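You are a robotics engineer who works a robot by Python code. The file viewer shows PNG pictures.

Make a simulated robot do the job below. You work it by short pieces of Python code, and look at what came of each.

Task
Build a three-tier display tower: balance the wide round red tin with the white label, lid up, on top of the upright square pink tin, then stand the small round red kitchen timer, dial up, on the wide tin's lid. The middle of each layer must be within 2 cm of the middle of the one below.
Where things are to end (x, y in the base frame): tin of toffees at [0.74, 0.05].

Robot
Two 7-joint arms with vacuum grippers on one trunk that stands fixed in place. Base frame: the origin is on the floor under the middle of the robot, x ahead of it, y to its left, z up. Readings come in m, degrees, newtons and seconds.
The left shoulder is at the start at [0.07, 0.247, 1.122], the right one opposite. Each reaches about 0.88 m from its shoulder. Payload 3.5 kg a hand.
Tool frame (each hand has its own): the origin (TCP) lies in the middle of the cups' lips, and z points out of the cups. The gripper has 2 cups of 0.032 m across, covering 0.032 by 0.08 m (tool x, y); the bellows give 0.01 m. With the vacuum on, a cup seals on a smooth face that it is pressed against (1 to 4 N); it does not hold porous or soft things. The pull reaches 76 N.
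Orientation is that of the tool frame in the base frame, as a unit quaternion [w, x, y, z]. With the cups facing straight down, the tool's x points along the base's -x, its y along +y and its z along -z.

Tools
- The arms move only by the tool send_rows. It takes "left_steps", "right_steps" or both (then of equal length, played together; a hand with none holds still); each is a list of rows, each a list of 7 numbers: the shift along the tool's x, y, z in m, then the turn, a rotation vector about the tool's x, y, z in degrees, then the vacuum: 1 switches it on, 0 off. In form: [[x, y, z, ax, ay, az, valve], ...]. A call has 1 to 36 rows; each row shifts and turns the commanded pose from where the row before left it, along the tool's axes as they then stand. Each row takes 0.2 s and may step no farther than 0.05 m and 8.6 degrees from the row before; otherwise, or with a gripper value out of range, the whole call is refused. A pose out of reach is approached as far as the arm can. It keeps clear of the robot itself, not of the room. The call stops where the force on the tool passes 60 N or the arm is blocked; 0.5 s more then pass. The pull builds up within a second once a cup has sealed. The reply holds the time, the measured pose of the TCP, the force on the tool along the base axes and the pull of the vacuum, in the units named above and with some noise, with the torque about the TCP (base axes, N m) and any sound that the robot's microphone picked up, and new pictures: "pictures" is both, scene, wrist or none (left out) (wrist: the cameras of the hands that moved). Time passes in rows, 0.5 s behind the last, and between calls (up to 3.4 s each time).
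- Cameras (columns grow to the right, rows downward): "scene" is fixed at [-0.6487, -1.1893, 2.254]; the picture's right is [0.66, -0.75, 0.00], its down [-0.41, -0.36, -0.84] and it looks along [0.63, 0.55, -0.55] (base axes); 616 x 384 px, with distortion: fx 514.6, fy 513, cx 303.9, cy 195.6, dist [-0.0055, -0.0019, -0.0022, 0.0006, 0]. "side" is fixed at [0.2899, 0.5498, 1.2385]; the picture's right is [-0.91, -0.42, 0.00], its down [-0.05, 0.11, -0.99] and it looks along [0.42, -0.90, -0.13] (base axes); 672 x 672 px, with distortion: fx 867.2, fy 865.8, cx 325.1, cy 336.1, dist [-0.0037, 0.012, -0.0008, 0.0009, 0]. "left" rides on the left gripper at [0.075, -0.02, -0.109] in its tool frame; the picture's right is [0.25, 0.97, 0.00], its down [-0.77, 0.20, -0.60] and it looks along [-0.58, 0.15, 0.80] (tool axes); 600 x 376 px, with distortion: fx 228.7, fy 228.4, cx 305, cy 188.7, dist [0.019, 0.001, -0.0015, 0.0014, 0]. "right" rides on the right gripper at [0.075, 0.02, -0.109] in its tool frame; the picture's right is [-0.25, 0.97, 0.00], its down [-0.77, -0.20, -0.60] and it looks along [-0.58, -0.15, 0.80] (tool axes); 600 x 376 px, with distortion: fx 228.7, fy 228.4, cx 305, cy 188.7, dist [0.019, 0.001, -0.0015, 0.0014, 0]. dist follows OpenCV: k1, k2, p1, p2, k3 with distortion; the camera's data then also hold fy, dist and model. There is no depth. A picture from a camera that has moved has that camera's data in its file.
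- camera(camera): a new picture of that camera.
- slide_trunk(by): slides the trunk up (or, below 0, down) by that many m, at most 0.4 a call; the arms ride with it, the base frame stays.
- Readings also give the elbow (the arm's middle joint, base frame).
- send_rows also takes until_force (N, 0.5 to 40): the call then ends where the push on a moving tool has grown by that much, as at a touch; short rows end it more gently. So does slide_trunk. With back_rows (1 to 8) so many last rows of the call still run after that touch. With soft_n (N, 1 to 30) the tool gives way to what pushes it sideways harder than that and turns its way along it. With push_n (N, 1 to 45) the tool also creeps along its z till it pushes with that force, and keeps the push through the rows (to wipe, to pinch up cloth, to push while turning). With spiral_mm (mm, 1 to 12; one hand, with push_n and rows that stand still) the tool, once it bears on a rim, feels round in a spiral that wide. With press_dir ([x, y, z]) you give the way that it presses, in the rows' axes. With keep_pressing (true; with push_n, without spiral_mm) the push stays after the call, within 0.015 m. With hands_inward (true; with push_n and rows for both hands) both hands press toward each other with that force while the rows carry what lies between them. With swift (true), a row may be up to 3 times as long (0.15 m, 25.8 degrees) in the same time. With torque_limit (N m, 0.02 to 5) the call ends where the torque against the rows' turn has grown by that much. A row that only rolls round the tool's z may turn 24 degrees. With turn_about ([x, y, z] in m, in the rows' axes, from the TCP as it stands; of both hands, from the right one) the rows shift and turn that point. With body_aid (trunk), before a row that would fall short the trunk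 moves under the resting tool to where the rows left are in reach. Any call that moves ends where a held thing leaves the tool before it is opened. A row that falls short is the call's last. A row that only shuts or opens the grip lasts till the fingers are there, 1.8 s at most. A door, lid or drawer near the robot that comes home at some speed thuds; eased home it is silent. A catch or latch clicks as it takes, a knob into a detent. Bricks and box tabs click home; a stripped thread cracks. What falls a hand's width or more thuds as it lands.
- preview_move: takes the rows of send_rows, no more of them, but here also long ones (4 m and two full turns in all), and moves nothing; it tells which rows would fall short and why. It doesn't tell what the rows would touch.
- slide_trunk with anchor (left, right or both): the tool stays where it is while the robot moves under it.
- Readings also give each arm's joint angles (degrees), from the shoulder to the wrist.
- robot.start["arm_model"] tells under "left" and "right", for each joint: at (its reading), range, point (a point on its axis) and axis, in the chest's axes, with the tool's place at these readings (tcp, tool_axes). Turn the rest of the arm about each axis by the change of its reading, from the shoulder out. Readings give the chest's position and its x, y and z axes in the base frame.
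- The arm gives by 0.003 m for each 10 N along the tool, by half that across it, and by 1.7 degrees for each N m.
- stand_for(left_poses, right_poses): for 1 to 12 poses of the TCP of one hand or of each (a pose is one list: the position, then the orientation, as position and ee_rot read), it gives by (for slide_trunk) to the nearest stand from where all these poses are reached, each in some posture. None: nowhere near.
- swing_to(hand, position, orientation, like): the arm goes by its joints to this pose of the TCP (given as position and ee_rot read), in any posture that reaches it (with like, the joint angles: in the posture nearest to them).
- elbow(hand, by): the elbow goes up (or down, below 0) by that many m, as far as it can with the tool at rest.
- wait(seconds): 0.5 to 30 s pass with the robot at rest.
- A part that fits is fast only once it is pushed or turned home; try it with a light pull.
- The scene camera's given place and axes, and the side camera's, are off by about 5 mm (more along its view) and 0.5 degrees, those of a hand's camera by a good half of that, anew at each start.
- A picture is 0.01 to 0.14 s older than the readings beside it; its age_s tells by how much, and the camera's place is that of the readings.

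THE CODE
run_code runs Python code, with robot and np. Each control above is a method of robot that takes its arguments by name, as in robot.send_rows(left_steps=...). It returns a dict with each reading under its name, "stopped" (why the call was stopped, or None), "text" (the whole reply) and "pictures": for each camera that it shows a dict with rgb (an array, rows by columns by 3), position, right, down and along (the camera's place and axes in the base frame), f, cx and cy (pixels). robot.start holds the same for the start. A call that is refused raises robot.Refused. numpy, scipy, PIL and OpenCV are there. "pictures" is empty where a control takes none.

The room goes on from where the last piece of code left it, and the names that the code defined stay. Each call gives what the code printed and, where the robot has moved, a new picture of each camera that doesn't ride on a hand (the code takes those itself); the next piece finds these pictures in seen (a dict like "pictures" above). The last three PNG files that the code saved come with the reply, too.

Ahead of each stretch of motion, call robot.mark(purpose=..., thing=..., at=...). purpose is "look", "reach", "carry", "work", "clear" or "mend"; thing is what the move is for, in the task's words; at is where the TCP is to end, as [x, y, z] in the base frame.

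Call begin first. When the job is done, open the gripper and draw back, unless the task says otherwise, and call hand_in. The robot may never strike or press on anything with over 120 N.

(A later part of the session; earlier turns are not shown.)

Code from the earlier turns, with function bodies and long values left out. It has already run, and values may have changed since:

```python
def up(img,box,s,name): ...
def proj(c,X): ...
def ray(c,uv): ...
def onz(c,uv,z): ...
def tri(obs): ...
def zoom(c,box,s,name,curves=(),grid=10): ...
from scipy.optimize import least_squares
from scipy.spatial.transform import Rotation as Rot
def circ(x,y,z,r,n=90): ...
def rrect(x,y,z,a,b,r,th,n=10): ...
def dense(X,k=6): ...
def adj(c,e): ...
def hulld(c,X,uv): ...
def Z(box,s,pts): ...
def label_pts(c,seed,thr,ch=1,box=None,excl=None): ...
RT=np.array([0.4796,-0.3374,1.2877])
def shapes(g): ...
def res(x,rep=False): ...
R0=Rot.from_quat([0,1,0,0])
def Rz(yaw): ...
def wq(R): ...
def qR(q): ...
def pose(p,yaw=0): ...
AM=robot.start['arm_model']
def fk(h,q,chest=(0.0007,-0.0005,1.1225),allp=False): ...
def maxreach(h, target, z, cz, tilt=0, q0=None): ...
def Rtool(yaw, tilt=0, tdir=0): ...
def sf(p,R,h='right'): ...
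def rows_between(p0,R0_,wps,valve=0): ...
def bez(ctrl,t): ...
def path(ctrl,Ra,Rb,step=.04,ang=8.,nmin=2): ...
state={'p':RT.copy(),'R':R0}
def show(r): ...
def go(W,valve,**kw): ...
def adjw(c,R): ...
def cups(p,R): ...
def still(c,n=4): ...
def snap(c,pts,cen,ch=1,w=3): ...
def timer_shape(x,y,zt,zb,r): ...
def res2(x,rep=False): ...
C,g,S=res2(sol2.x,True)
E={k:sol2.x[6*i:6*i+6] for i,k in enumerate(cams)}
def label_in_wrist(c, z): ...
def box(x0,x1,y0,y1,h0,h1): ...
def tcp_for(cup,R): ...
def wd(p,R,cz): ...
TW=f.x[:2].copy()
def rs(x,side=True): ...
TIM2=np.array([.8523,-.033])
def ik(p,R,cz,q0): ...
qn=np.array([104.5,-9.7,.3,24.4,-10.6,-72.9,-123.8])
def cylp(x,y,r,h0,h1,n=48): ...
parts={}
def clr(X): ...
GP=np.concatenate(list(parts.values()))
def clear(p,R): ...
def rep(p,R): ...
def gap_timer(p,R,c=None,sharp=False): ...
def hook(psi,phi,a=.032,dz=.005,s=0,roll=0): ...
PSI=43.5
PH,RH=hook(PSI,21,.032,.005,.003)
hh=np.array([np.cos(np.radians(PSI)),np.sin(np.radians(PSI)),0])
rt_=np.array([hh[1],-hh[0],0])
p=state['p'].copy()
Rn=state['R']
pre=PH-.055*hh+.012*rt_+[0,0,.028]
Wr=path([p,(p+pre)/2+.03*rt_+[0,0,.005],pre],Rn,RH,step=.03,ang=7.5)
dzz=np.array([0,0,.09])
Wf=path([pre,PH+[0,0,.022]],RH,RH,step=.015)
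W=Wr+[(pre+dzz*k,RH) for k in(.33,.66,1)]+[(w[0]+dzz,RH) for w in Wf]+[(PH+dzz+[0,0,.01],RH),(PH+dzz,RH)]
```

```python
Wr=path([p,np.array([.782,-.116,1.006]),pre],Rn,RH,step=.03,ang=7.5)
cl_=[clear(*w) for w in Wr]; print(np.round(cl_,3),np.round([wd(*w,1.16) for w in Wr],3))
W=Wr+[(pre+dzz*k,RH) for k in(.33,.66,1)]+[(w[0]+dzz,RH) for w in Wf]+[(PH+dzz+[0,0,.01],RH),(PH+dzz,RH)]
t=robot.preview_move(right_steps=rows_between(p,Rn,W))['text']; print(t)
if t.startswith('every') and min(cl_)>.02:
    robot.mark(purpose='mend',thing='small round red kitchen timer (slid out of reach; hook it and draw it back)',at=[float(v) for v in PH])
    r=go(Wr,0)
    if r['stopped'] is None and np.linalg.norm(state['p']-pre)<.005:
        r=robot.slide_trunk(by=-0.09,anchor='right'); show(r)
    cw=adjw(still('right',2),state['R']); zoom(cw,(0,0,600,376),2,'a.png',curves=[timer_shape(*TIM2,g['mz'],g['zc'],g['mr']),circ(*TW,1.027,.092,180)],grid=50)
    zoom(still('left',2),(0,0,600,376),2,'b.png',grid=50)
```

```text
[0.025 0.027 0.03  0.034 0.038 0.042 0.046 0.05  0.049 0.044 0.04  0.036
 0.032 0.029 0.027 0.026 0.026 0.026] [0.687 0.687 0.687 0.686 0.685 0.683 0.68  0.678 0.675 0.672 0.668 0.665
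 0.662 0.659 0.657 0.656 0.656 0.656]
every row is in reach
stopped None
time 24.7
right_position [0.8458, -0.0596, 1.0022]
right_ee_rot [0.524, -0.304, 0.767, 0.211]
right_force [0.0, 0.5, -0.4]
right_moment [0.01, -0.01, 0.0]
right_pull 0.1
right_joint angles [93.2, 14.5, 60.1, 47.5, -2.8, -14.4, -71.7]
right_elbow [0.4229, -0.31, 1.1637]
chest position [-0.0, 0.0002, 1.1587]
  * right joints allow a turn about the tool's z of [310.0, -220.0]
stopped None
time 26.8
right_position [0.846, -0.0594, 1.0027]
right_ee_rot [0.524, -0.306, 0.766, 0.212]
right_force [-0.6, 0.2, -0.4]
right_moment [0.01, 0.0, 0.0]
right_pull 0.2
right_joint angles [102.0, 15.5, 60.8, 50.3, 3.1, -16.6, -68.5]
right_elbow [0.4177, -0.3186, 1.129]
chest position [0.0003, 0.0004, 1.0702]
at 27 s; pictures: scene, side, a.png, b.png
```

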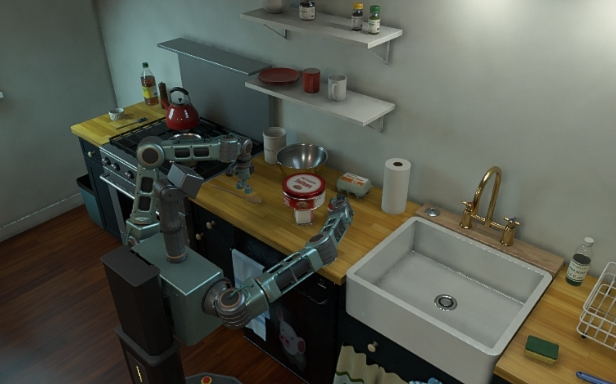

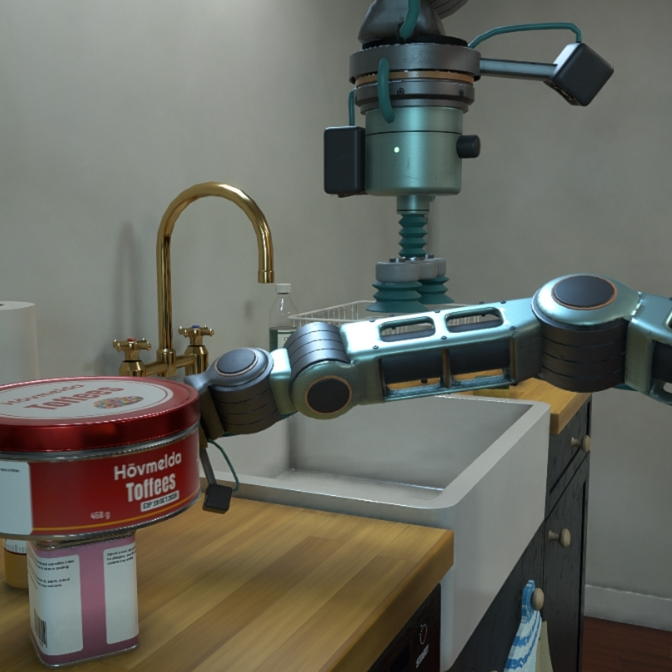

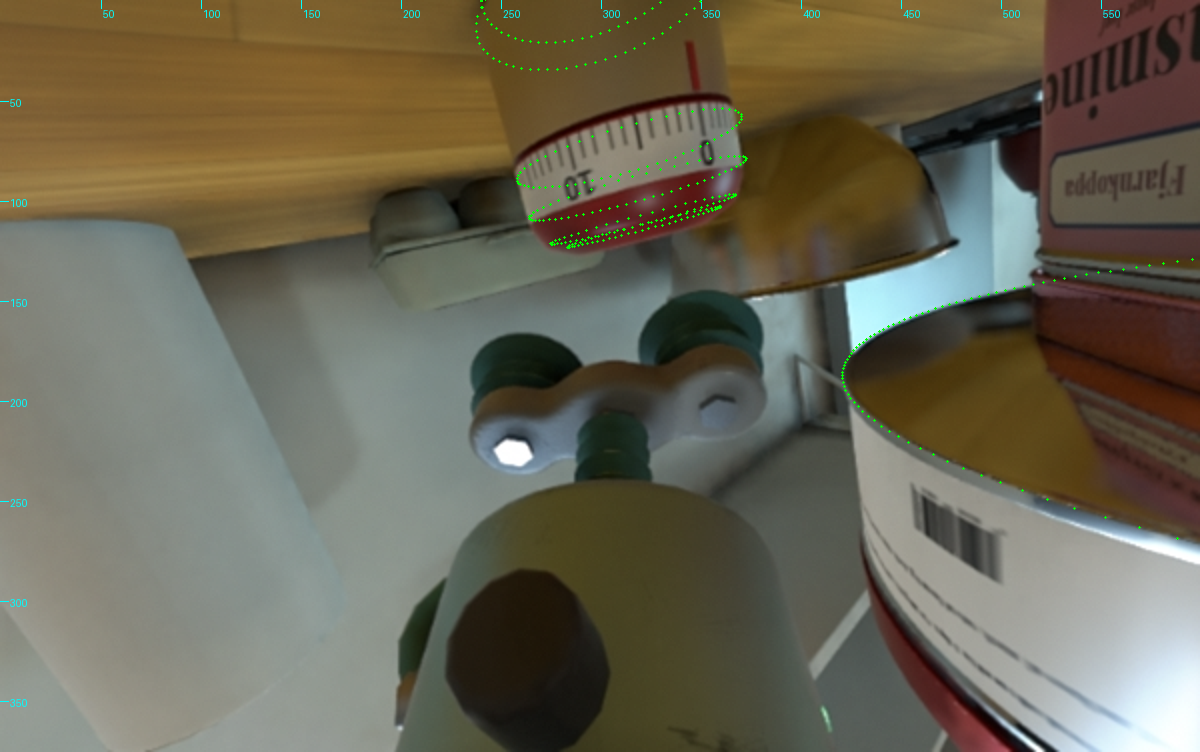

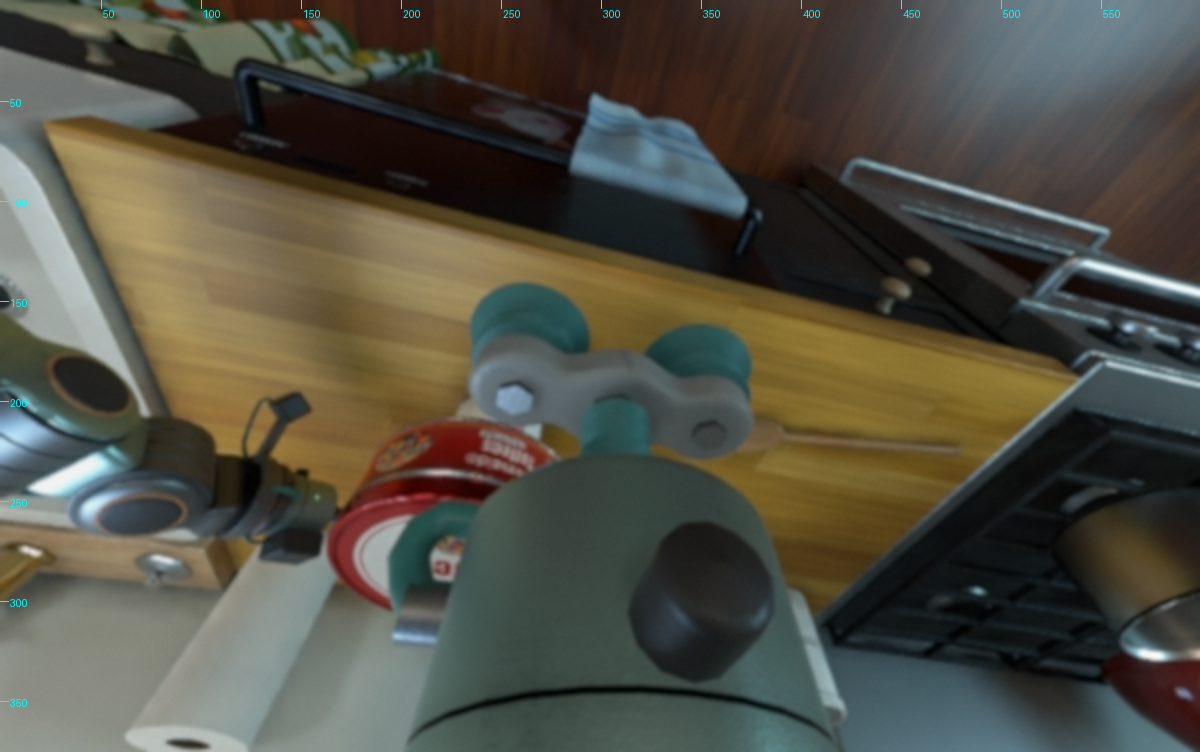

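```python
p=state['p'].copy(); Rn=state['R']
Wf=path([p,PH+[0,0,.028]+.003*rt_,PH+[0,0,.019]],Rn,RH,step=.015)
Wd=[(PH+[0,0,z],RH) for z in [.015,.012,.009,.007,.005,.003,.001,-.001,-.003]]
print(np.round([clear(*w) for w in Wf+Wd],3))
t=robot.preview_move(right_steps=rows_between(p,Rn,Wf+Wd))['text']; print(t)
if t.startswith('every'):
    r=go(Wf+Wd,0,until_force=3)
    cw=adjw(still('right',2),state['R']); zoom(cw,(0,0,600,376),2,'a.png',curves=[timer_shape(*TIM2,g['mz'],g['zc'],g['mr']),circ(*TW,1.027,.092,180)],grid=50)
    print(gap_timer(state['p'],state['R']),gap_timer(state['p'],state['R'],sharp=True))
```

```text
[0.025 0.023 0.022 0.02  0.016 0.013 0.011 0.011 0.011 0.011 0.011 0.011
 0.012 0.012 0.013 0.014 0.016]
every row is in reach
stopped stopped in row 17 (right hand): the force on the tool changed by as much as was asked; the commanded pose now lies on the row's line, as far along as the tool got
time 31.8
right_position [0.8775, -0.0151, 0.9761]
right_ee_rot [0.526, -0.306, 0.766, 0.209]
right_force [0.6, 1.6, 0.7]
right_moment [0.02, 0.0, -0.01]
right_pull 0.1
right_joint angles [93.9, 0.7, 59.8, 24.0, 1.5, -26.0, -67.1]
right_elbow [0.4289, -0.2246, 1.0787]
chest position [0.0002, 0.0004, 1.0701]
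  * right joints allow a turn about the tool's z of [270.0, -140.0]
  * stopped in row 17 (right hand) the force on the tool changed by as much as was asked; the commanded pose now lies on the row's line, as far along as the tool got
{'cup+': (-0.0048, 0.028), 'cup-': (0.0018, 0.028), 'bar': (0.0029, 0.017), 'stem': (0.0066, 0.005), 'cam': (0.0139, 0.125)} {'cup+': (-0.0098, 0.032), 'cup-': (-0.007, 0.032), 'bar': (0.0029, 0.023), 'stem': (0.0066, 0.005), 'cam': (0.0139, 0.125)}
at 32 s; pictures: scene, side, a.png
```

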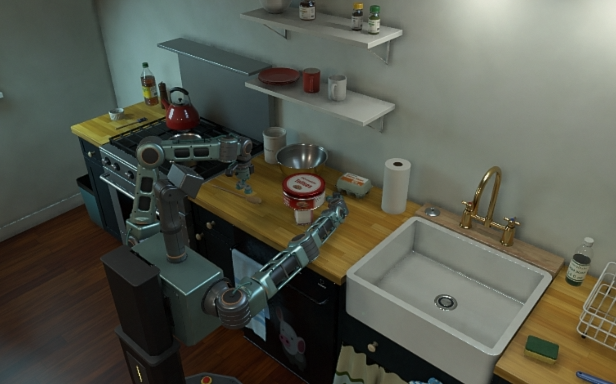

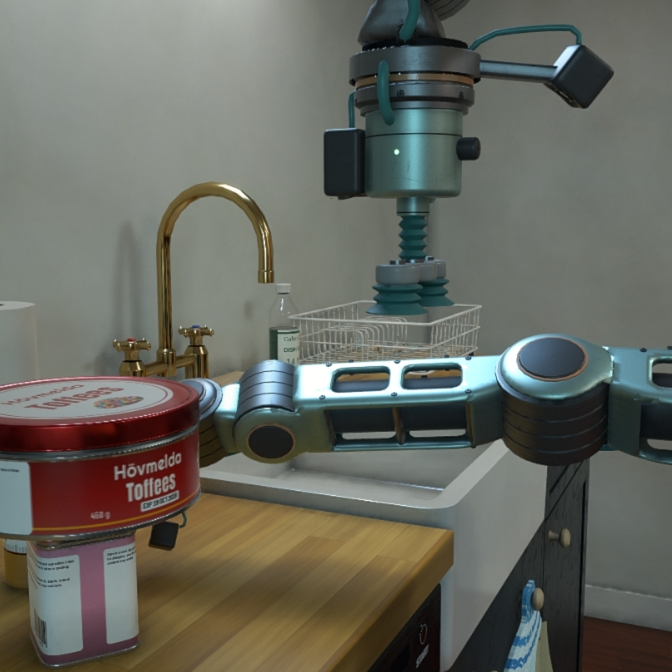

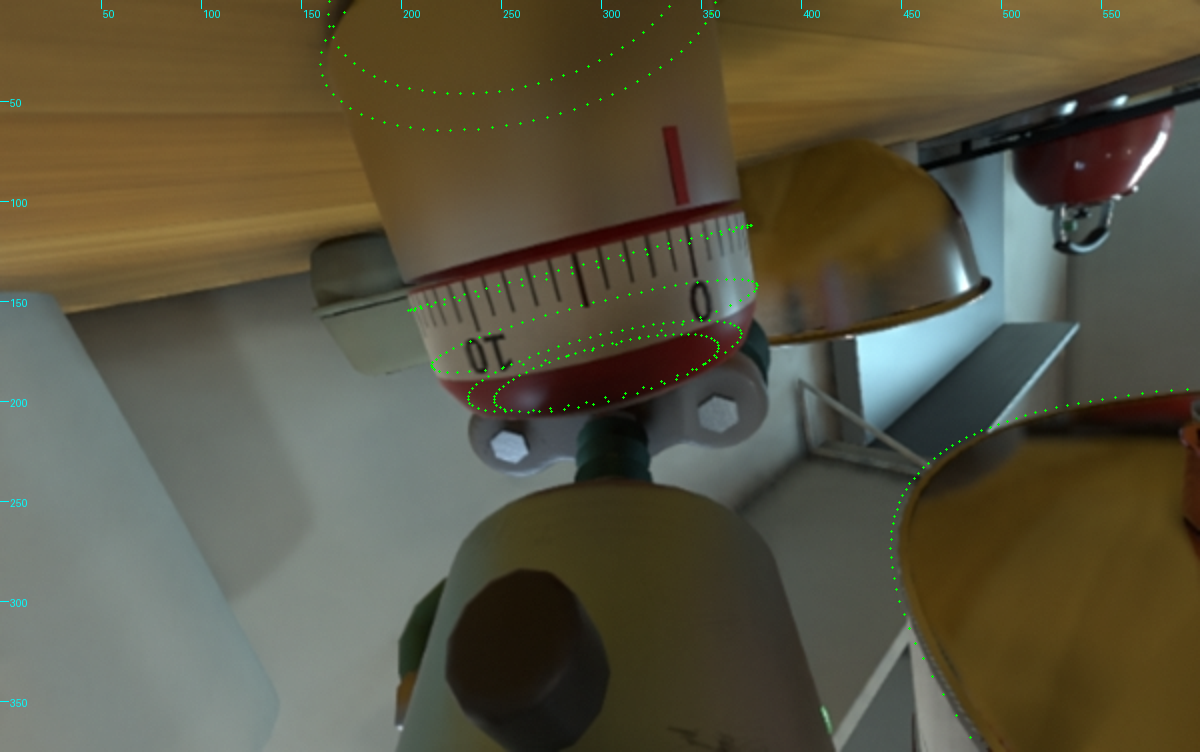

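```python
p=state['p'].copy(); Rn=state['R']; pstart=p.copy()
W=[(p-hh*s-[0,0,.0007],Rn) for s in [.002,.005,.009,.013,.017,.021,.025,.028]]
r=go(W,0,until_force=10)
def view():
    global cw
    c=TIM2+(state['p']-pstart)[:2]; print('expected',c)
    cw=adjw(still('right',2),state['R']); zoom(cw,(0,0,600,376),2,'a.png',curves=[timer_shape(*c,g['mz'],g['zc'],g['mr']),circ(*TW,1.027,.092,180)],grid=50)
view()
```

```text
stopped None
time 33.7
right_position [0.858, -0.0322, 0.9754]
right_ee_rot [0.526, -0.306, 0.765, 0.21]
right_force [1.1, 2.3, 3.2]
right_moment [0.02, 0.02, -0.02]
right_pull 0.1
right_joint angles [98.3, 9.8, 59.4, 42.7, 0.8, -17.3, -67.3]
right_elbow [0.4223, -0.2833, 1.1071]
chest position [-0.0001, 0.0007, 1.0702]
  * right joints allow a turn about the tool's z of [310.0, -230.0]
expected [ 0.8328 -0.0501]
at 34 s; pictures: scene, side, a.png
```

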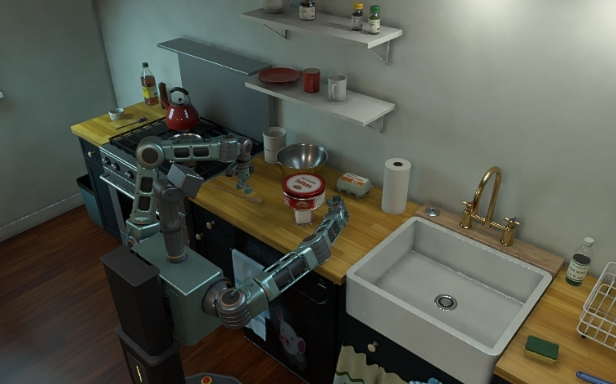

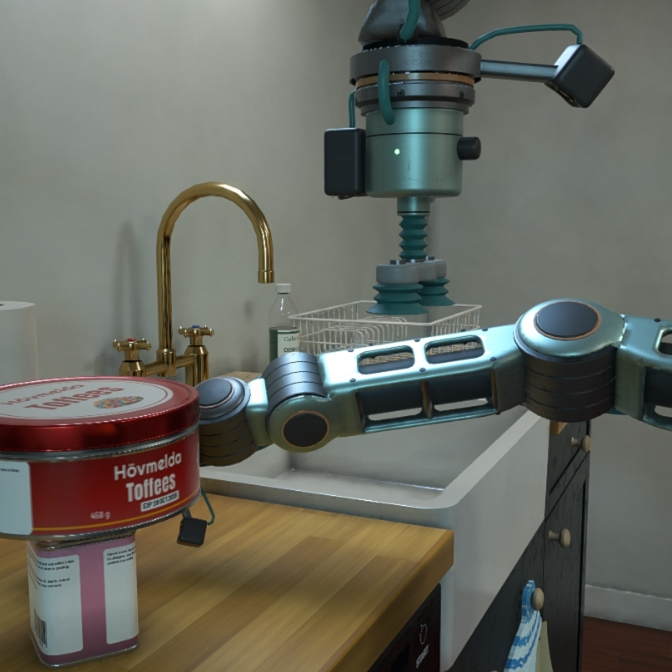

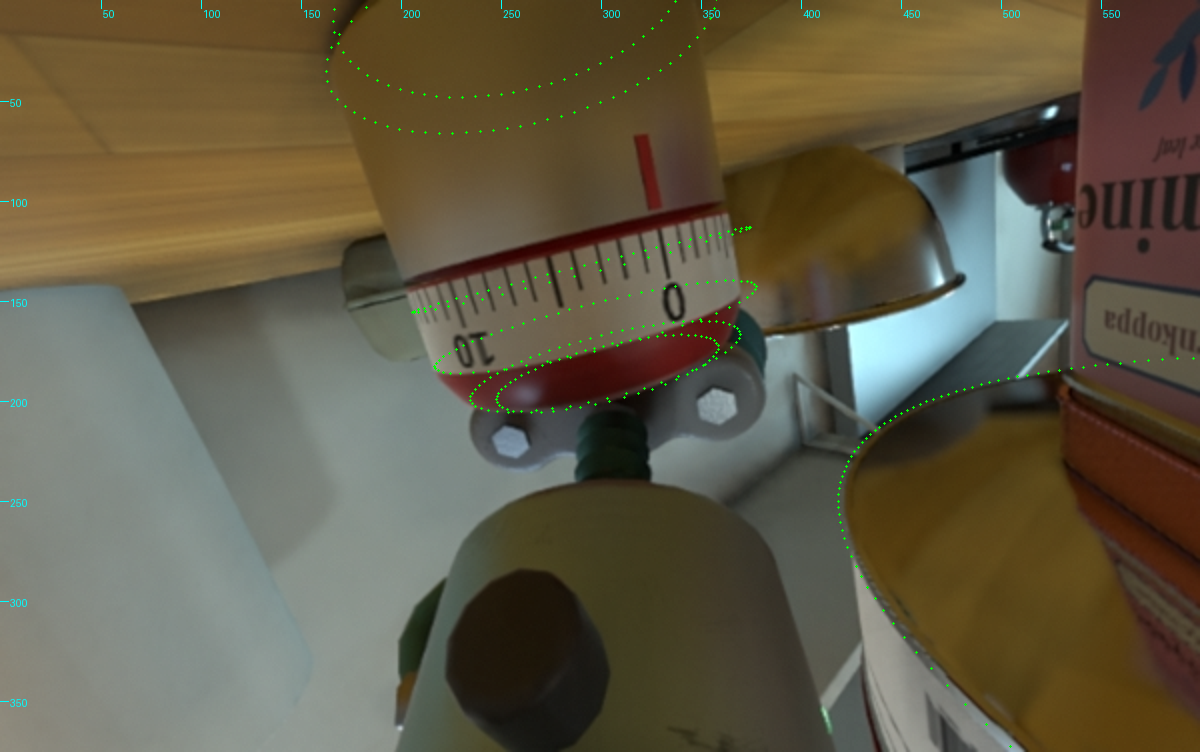

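```python
p=state['p'].copy(); Rn=state['R']
ss=np.r_[.003,np.arange(.008,.106,.005),.107,.109]
W=[(p-hh*s,Rn) for s in ss]
robot.mark(purpose='mend',thing='small round red kitchen timer (draw it back into reach)',at=[float(v) for v in W[-1][0]])
print(min(clear(*w) for w in W))
t=robot.preview_move(right_steps=rows_between(p,Rn,W))['text']; print(t)
if t.startswith('every'):
    r=go(W,0,until_force=10); view()
    cs=adj(still('side',3),E['side']); zoom(cs,(120,440,320,610),5,'b.png')
```

```text
0.026026385865339834
every row is in reach
stopped None
time 38.6
right_position [0.7785, -0.1078, 0.9775]
right_ee_rot [0.527, -0.306, 0.765, 0.21]
right_force [0.6, 1.8, 4.2]
right_moment [0.01, -0.05, -0.03]
right_pull 0.0
right_joint angles [106.5, 30.4, 57.0, 76.6, -0.3, -4.9, -71.2]
right_elbow [0.3843, -0.4049, 1.145]
chest position [-0.0003, 0.0002, 1.0721]
  * right joints allow a turn about the tool's z of [290.0, -170.0]
expected [ 0.7533 -0.1257]
at 39 s; pictures: scene, side, a.png, b.png
```

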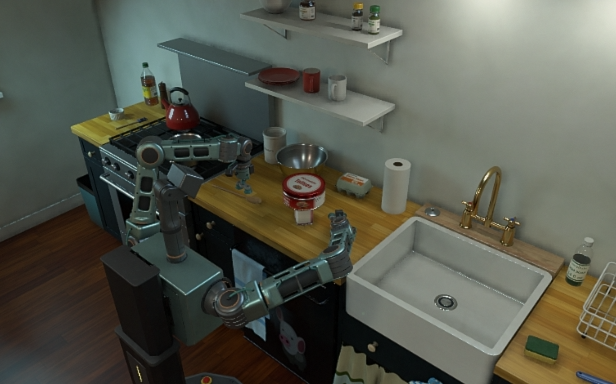

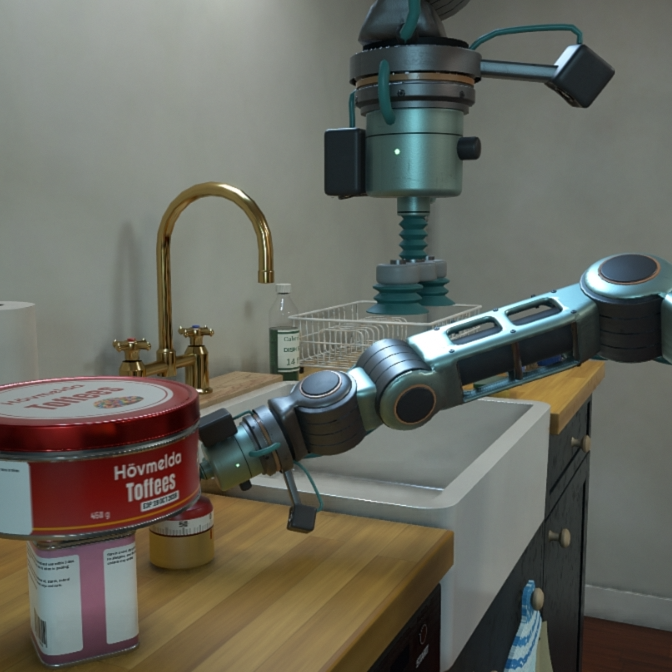

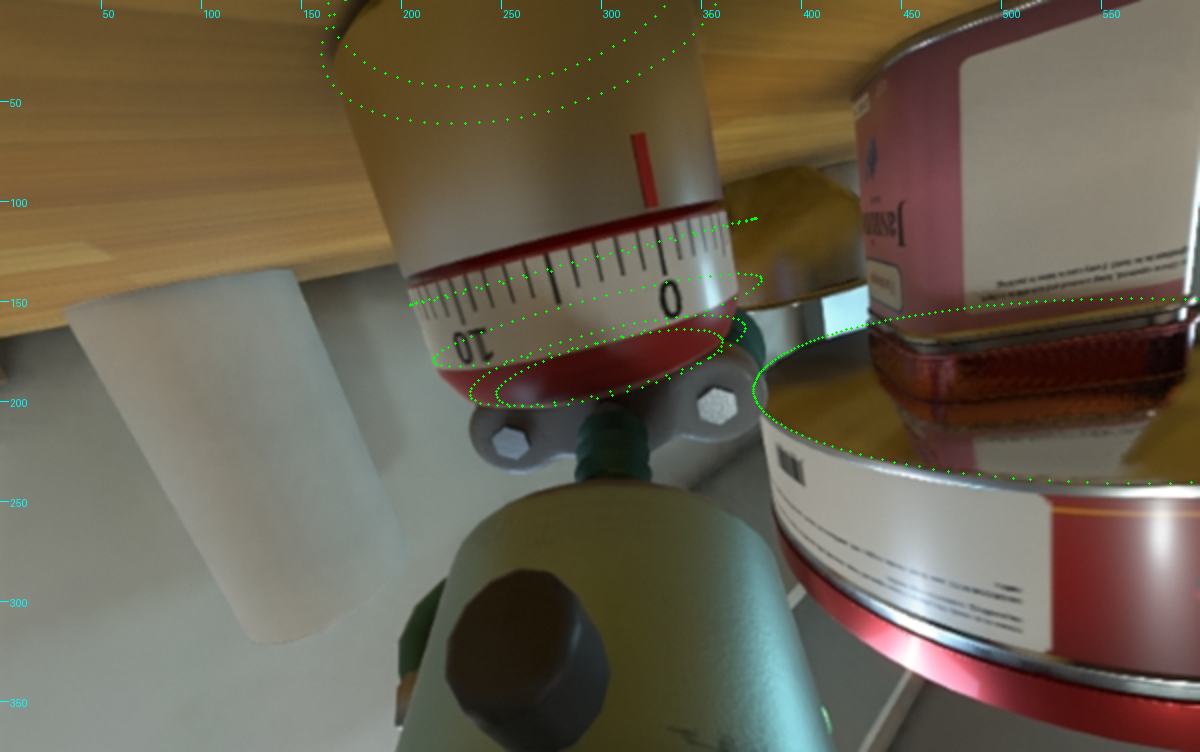

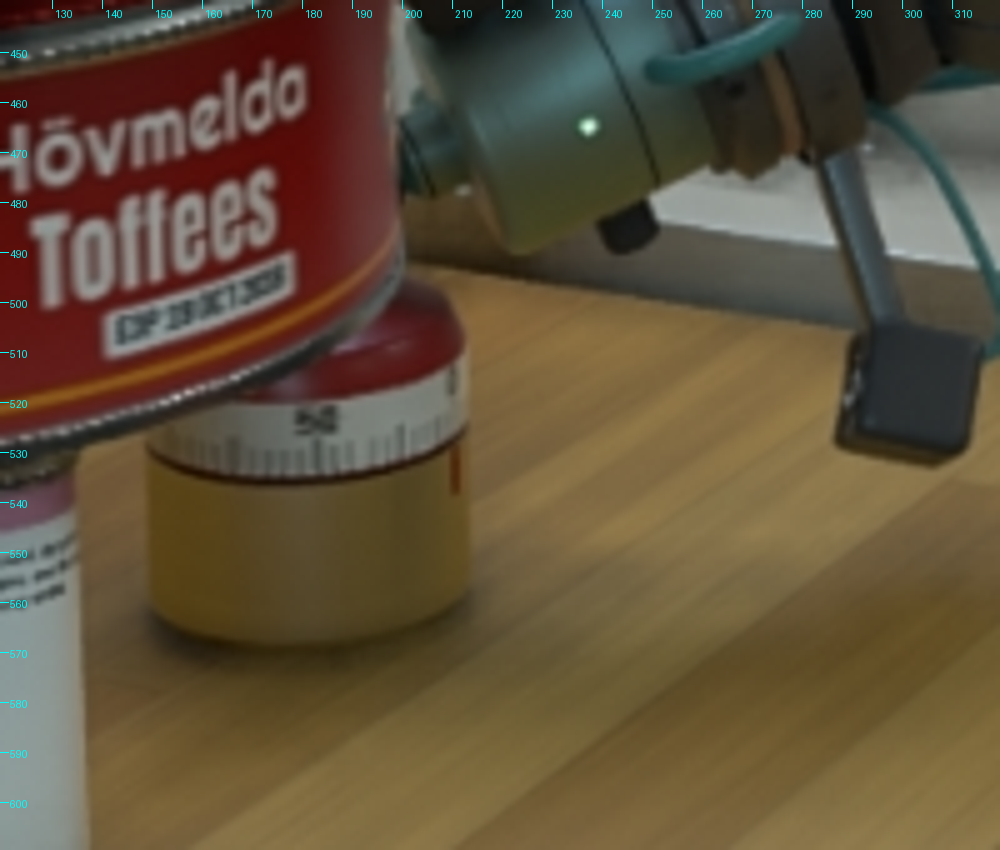

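```python
sb2=(120,440)
s_sil=Z(sb2,5,[(146,470),(148,540),(151,600),(200,634),(290,646),(380,636),(450,610),(471,570),(469,480),(467,380)])
s_r1=Z(sb2,5,[(170,463),(230,480),(300,484),(370,476),(440,450)])
w_sil=Z((0,0),2,[(345,110),(375,200),(420,330),(710,120),(722,190),(736,280)])
def rs(x):
    T=timer_shape(x[0],x[1],g['mz'],g['zc'],.0318)
    return np.r_[hulld(cs,T,s_sil),hulld(cs,circ(x[0],x[1],g['zr1'],.0318),s_r1),hulld(cw,T,w_sil)/2]
f=least_squares(rs,[.755,-.126],x_scale=.01); print(f.x,np.round(f.fun,1)); TIM2=f.x.copy()
RM=Rtool(118); PM=tcp_for(np.r_[TIM2,.971],RM)
p=state['p'].copy(); Rn=state['R']
up1=p+.002*hh+[0,0,.008]; up2=p+.002*hh+[0,0,.02]
Wr=[(up1,Rn),(up2,Rn)]+path([up2,(up2+PM)/2+[.005,-.012,.045],PM+[0,0,.026]],Rn,RM,step=.03,ang=7.5)
for w in Wr: print(np.round(w[0],3),'%.3f'%clear(*w),'d %.3f'%wd(*w,1.072),{k:v for k,v in gap_timer(*w).items()})
t=robot.preview_move(right_steps=rows_between(p,Rn,Wr+[(PM,RM)]))['text']; print(t, clear(PM,RM))
```

```text
[ 0.76042563 -0.12373269] [-1.2 -1.2  0.5 -1.1 -1.2 -0.7  0.9  0.5 -0.4 -0.3 -0.9 -0.4  0.1  0.2
 -0.2 -1.9 -1.2 -0.3 -1.4 -1.  -0.4]
[ 0.78  -0.106  0.986] 0.043 d 0.581 {'cup+': (0.003, 0.028), 'cup-': (0.0039, 0.027), 'bar': (0.0123, 0.017), 'stem': (0.0159, 0.002)}
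[ 0.78  -0.106  0.998] 0.036 d 0.581 {'cup+': (0.015, 0.028), 'cup-': (0.0159, 0.027)}
[ 0.779 -0.107  0.999] 0.037 d 0.583 {'cup+': (0.0154, 0.027), 'cup-': (0.0171, 0.028)}
[ 0.778 -0.11   1.002] 0.039 d 0.590 {'cup+': (0.0166, 0.022)}
[ 0.775 -0.113  1.005] 0.042 d 0.599 {'cup+': (0.0183, 0.019)}
[ 0.773 -0.117  1.008] 0.046 d 0.609 {}
[ 0.77  -0.119  1.01 ] 0.049 d 0.620 {}
[ 0.768 -0.122  1.012] 0.053 d 0.630 {}
[ 0.765 -0.125  1.013] 0.057 d 0.640 {}
[ 0.762 -0.127  1.013] 0.061 d 0.649 {}
[ 0.759 -0.129  1.013] 0.065 d 0.658 {}
[ 0.756 -0.13   1.012] 0.064 d 0.666 {}
[ 0.753 -0.132  1.01 ] 0.059 d 0.673 {}
[ 0.75  -0.133  1.008] 0.053 d 0.678 {}
[ 0.746 -0.134  1.005] 0.047 d 0.683 {}
[ 0.743 -0.135  1.001] 0.042 d 0.686 {}
[ 0.74  -0.135  0.998] 0.039 d 0.687 {}
[ 0.739 -0.135  0.997] 0.038 d 0.688 {}
every row is in reach 0.03770363645727082
at 39 s; pictures: scene, side
```

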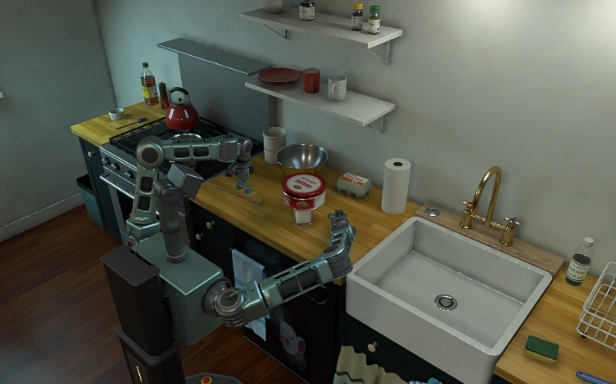

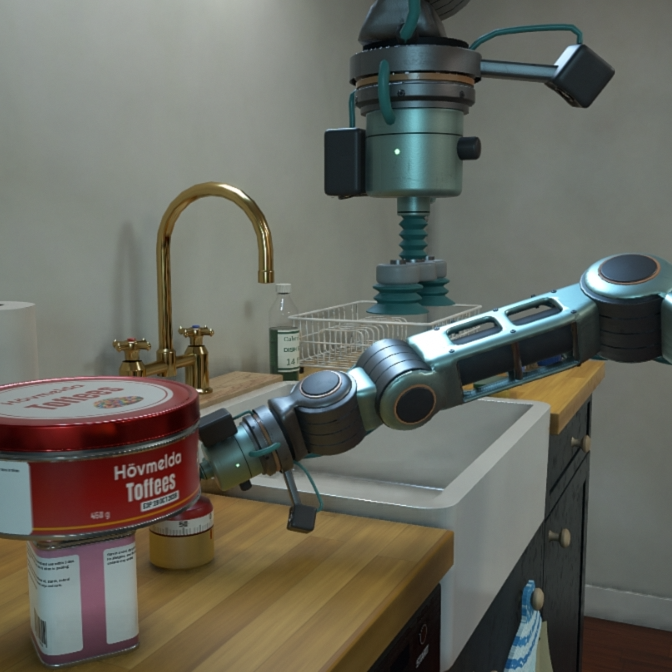

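```python
RM=Rtool(114,2,24); PM=tcp_for(np.r_[TIM2,.971],RM)
Wr=[(up1,Rn),(up2,Rn)]+path([up2,(up2+PM)/2+[.005,-.006,.035],PM+[0,0,.022]],Rn,RM,step=.03,ang=7.5)
t=robot.preview_move(right_steps=rows_between(p,Rn,Wr+[(PM,RM)]))['text']; print(t,min(clear(*w) for w in Wr))
if t.startswith('every'):
    robot.mark(purpose='reach',thing='small round red kitchen timer',at=[float(v) for v in PM])
    r=go(Wr,0)
    T=timer_shape(*TIM2,g['mz'],g['zc'],g['mr'])
    cw=adjw(still('right',3),state['R']); zoom(cw,(180,80,400,250),5,'a.png')
    zoom(cw,(0,0,600,376),2,'c.png',curves=[T],grid=50)
    cs=adj(still('side',3),E['side']); zoom(cs,(120,420,320,590),5,'b.png',curves=[T]+cups(state['p'],state['R']))
```

```text
every row is in reach 0.03603346974691923
stopped None
time 42.6
right_position [0.7379, -0.1337, 0.9892]
right_ee_rot [-0.013, 0.839, -0.544, 0.008]
right_force [-0.2, 0.1, -0.2]
right_moment [0.01, 0.0, 0.01]
right_pull 0.1
right_joint angles [115.1, -8.8, 5.3, 32.2, 4.2, -80.8, -107.9]
right_elbow [0.406, -0.19, 1.1928]
chest position [-0.0001, -0.0001, 1.0721]
  * right joints allow a turn about the tool's z of [300.0, -100.0]
at 43 s; pictures: scene, side, a.png, c.png, b.png
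```

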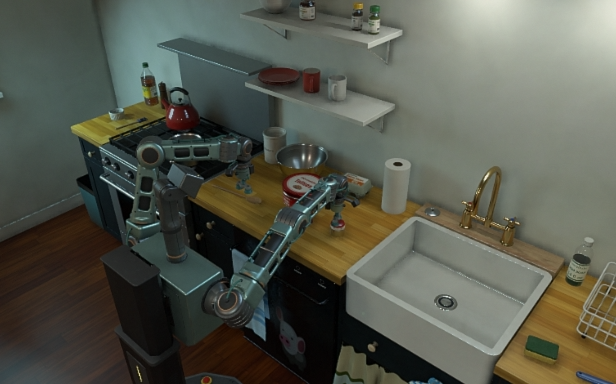

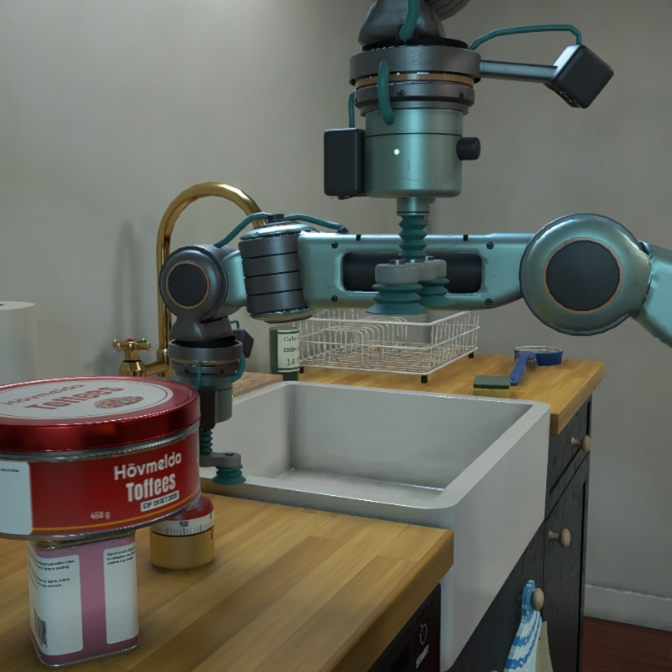

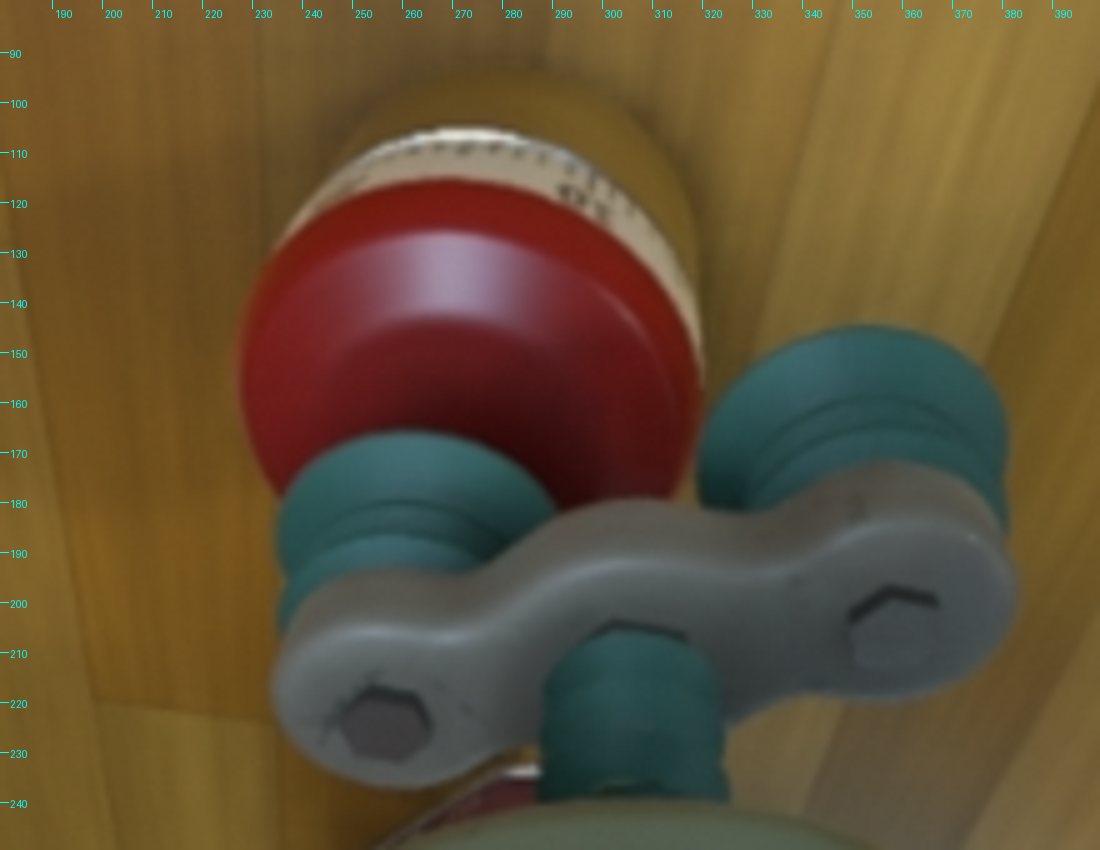

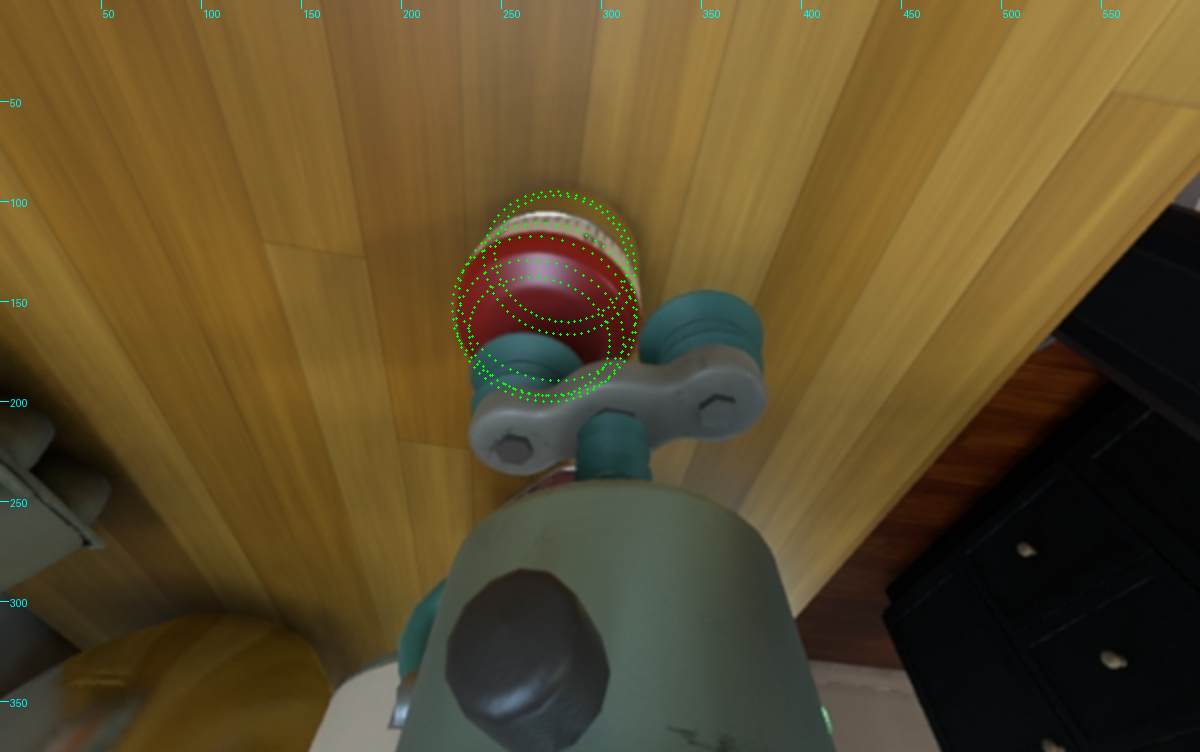

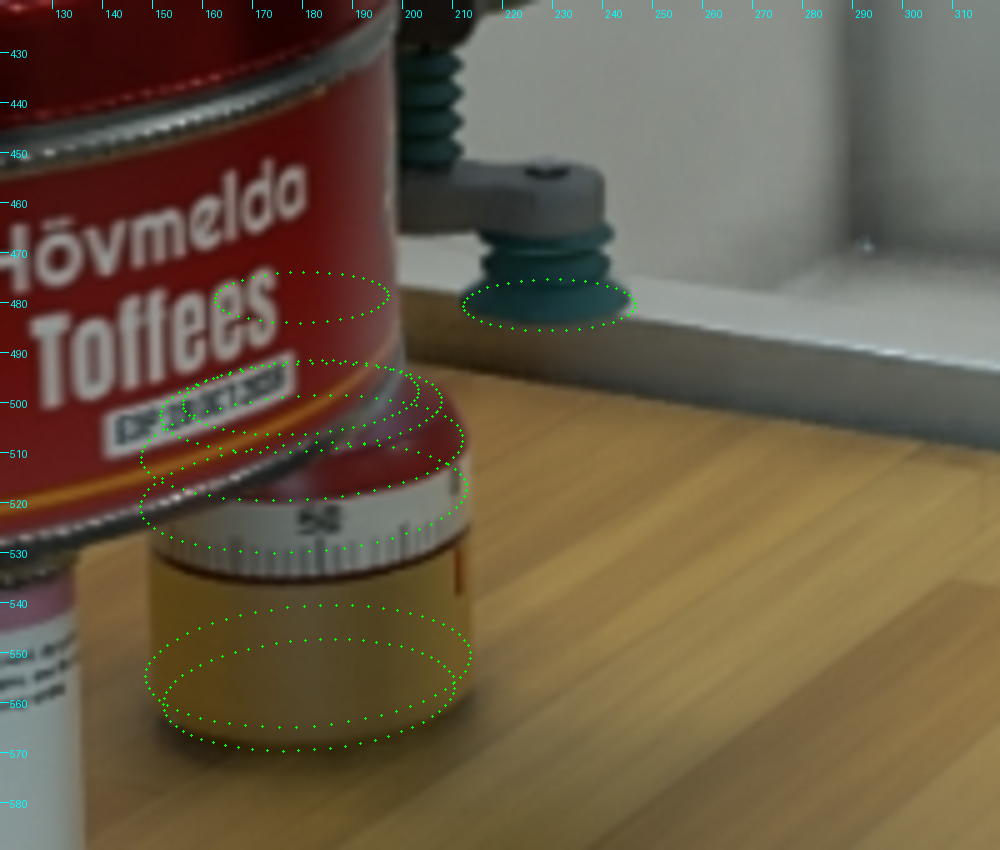

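```python
b4=(180,80)
for nm,pts,z in [('flat',[(322,400),(360,340),(440,316),(520,332),(580,385),(605,450)],.9715),('shoulder',[(262,340),(330,262),(440,231),(550,255),(635,315),(678,410)],.968),('ring',[(290,232),(360,190),(450,177),(540,194),(620,243),(680,320)],.9594)]:
    X=onz(cw,Z(b4,5,pts),z); f=least_squares(lambda c:np.linalg.norm(X[:,:2]-c[:2],axis=1)-c[2],[.76,-.12,.02]); print(nm,f.x)
    if nm=='shoulder': cen=f.x[:2]
assert np.linalg.norm(cen-TIM2)<.004
TIM2=cen*.7+TIM2*.3
PM=tcp_for(np.r_[TIM2,.971],RM)
W=[(PM+[0,0,z],RM) for z in [.011,.006,.003,.001,-.001,-.003,-.005,-.007,-.009]]
r=go(W,1,until_force=4)
cw=adjw(still('right',2),state['R']); zoom(cw,(180,80,400,250),5,'a.png')
cs=adj(still('side',2),E['side']); zoom(cs,(120,420,320,590),5,'b.png')
```

```text
flat [ 0.75887991 -0.12652346  0.01798492]
shoulder [ 0.75853464 -0.12591805  0.02745642]
ring [ 0.75966795 -0.12523172  0.03112334]
stopped stopped in row 7 (right hand): the force on the tool changed by as much as was asked; the commanded pose now lies on the row's line, as far along as the tool got
time 44.5
right_position [0.7402, -0.1341, 0.971]
right_ee_rot [-0.031, 0.838, -0.544, 0.019]
right_force [0.8, -0.5, -0.7]
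right_moment [0.38, -0.77, 0.0]
right_pull 37.7
right_joint angles [116.9, -7.9, 6.4, 39.1, 3.8, -73.5, -107.8]
right_elbow [0.3995, -0.1945, 1.2044]
chest position [0.0, -0.0, 1.072]
  * right joints allow a turn about the tool's z of [310.0, -100.0]
  * stopped in row 7 (right hand) the force on the tool changed by as much as was asked; the commanded pose now lies on the row's line, as far along as the tool got
at 45 s; pictures: scene, side, a.png, b.png
```

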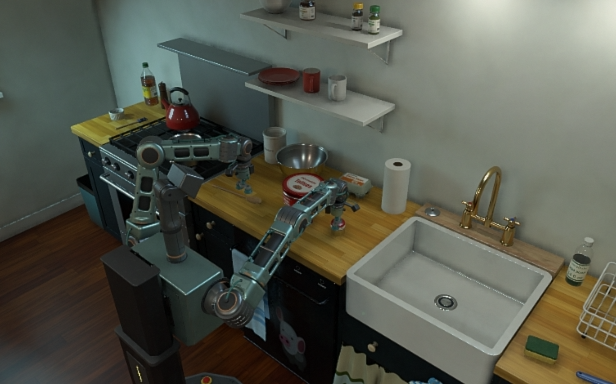

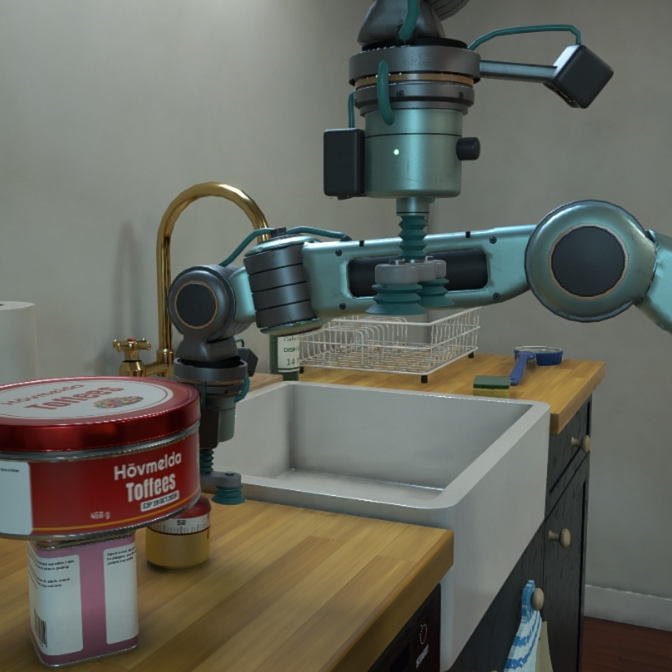

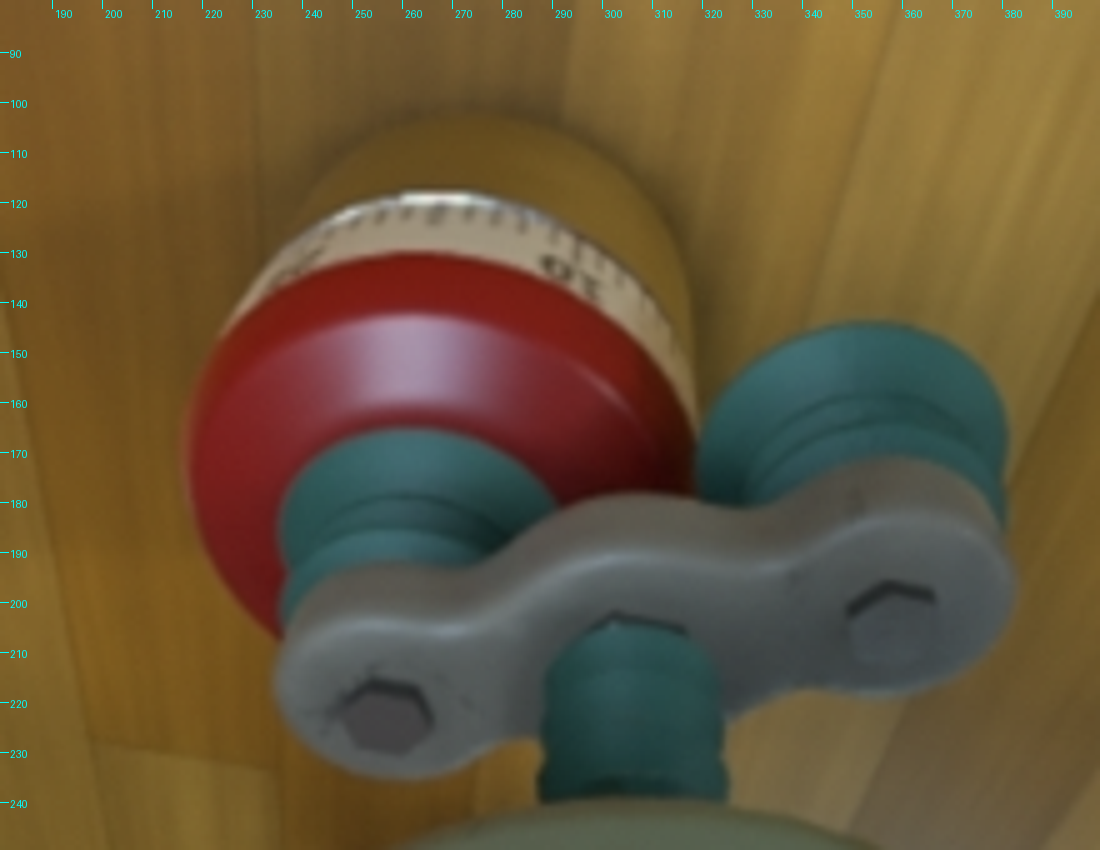

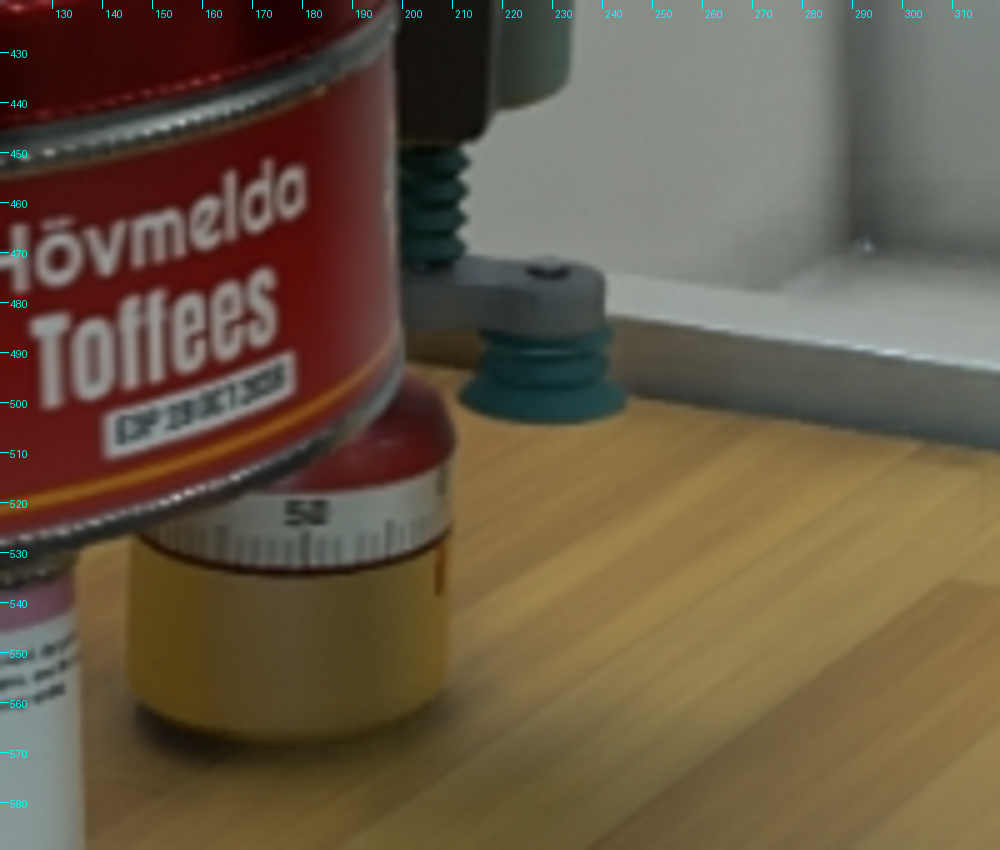

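```python
robot.mark(purpose='carry',thing='small round red kitchen timer',at=[.708,.032,1.167])
r=robot.slide_trunk(by=0.25); show(r)
cw=adjw(still('right',2),state['R']); zoom(cw,(0,0,600,376),2,'a.png',curves=[circ(*TW,1.1045,g['rl']),circ(*TW,1.1045,.002,8)],grid=50)
cs=adj(still('side',2),E['side']); zoom(cs,(0,150,320,450),3,'b.png',curves=cups(state['p'],state['R']))
print(state['R'].apply([0,0,1]))
```

```text
stopped None
time 47.9
right_position [0.7401, -0.1346, 1.2219]
right_ee_rot [-0.013, 0.839, -0.545, 0.009]
right_force [0.3, -0.7, -1.9]
right_moment [0.33, -0.76, -0.01]
right_pull 37.9
right_joint angles [114.4, -8.4, 4.4, 34.2, 0.5, -78.1, -105.0]
right_elbow [0.4028, -0.1931, 1.4376]
chest position [0.0001, 0.0, 1.322]
[ 0.02923703  0.01198966 -0.9995006 ]
at 48 s; pictures: scene, side, a.png, b.png
```

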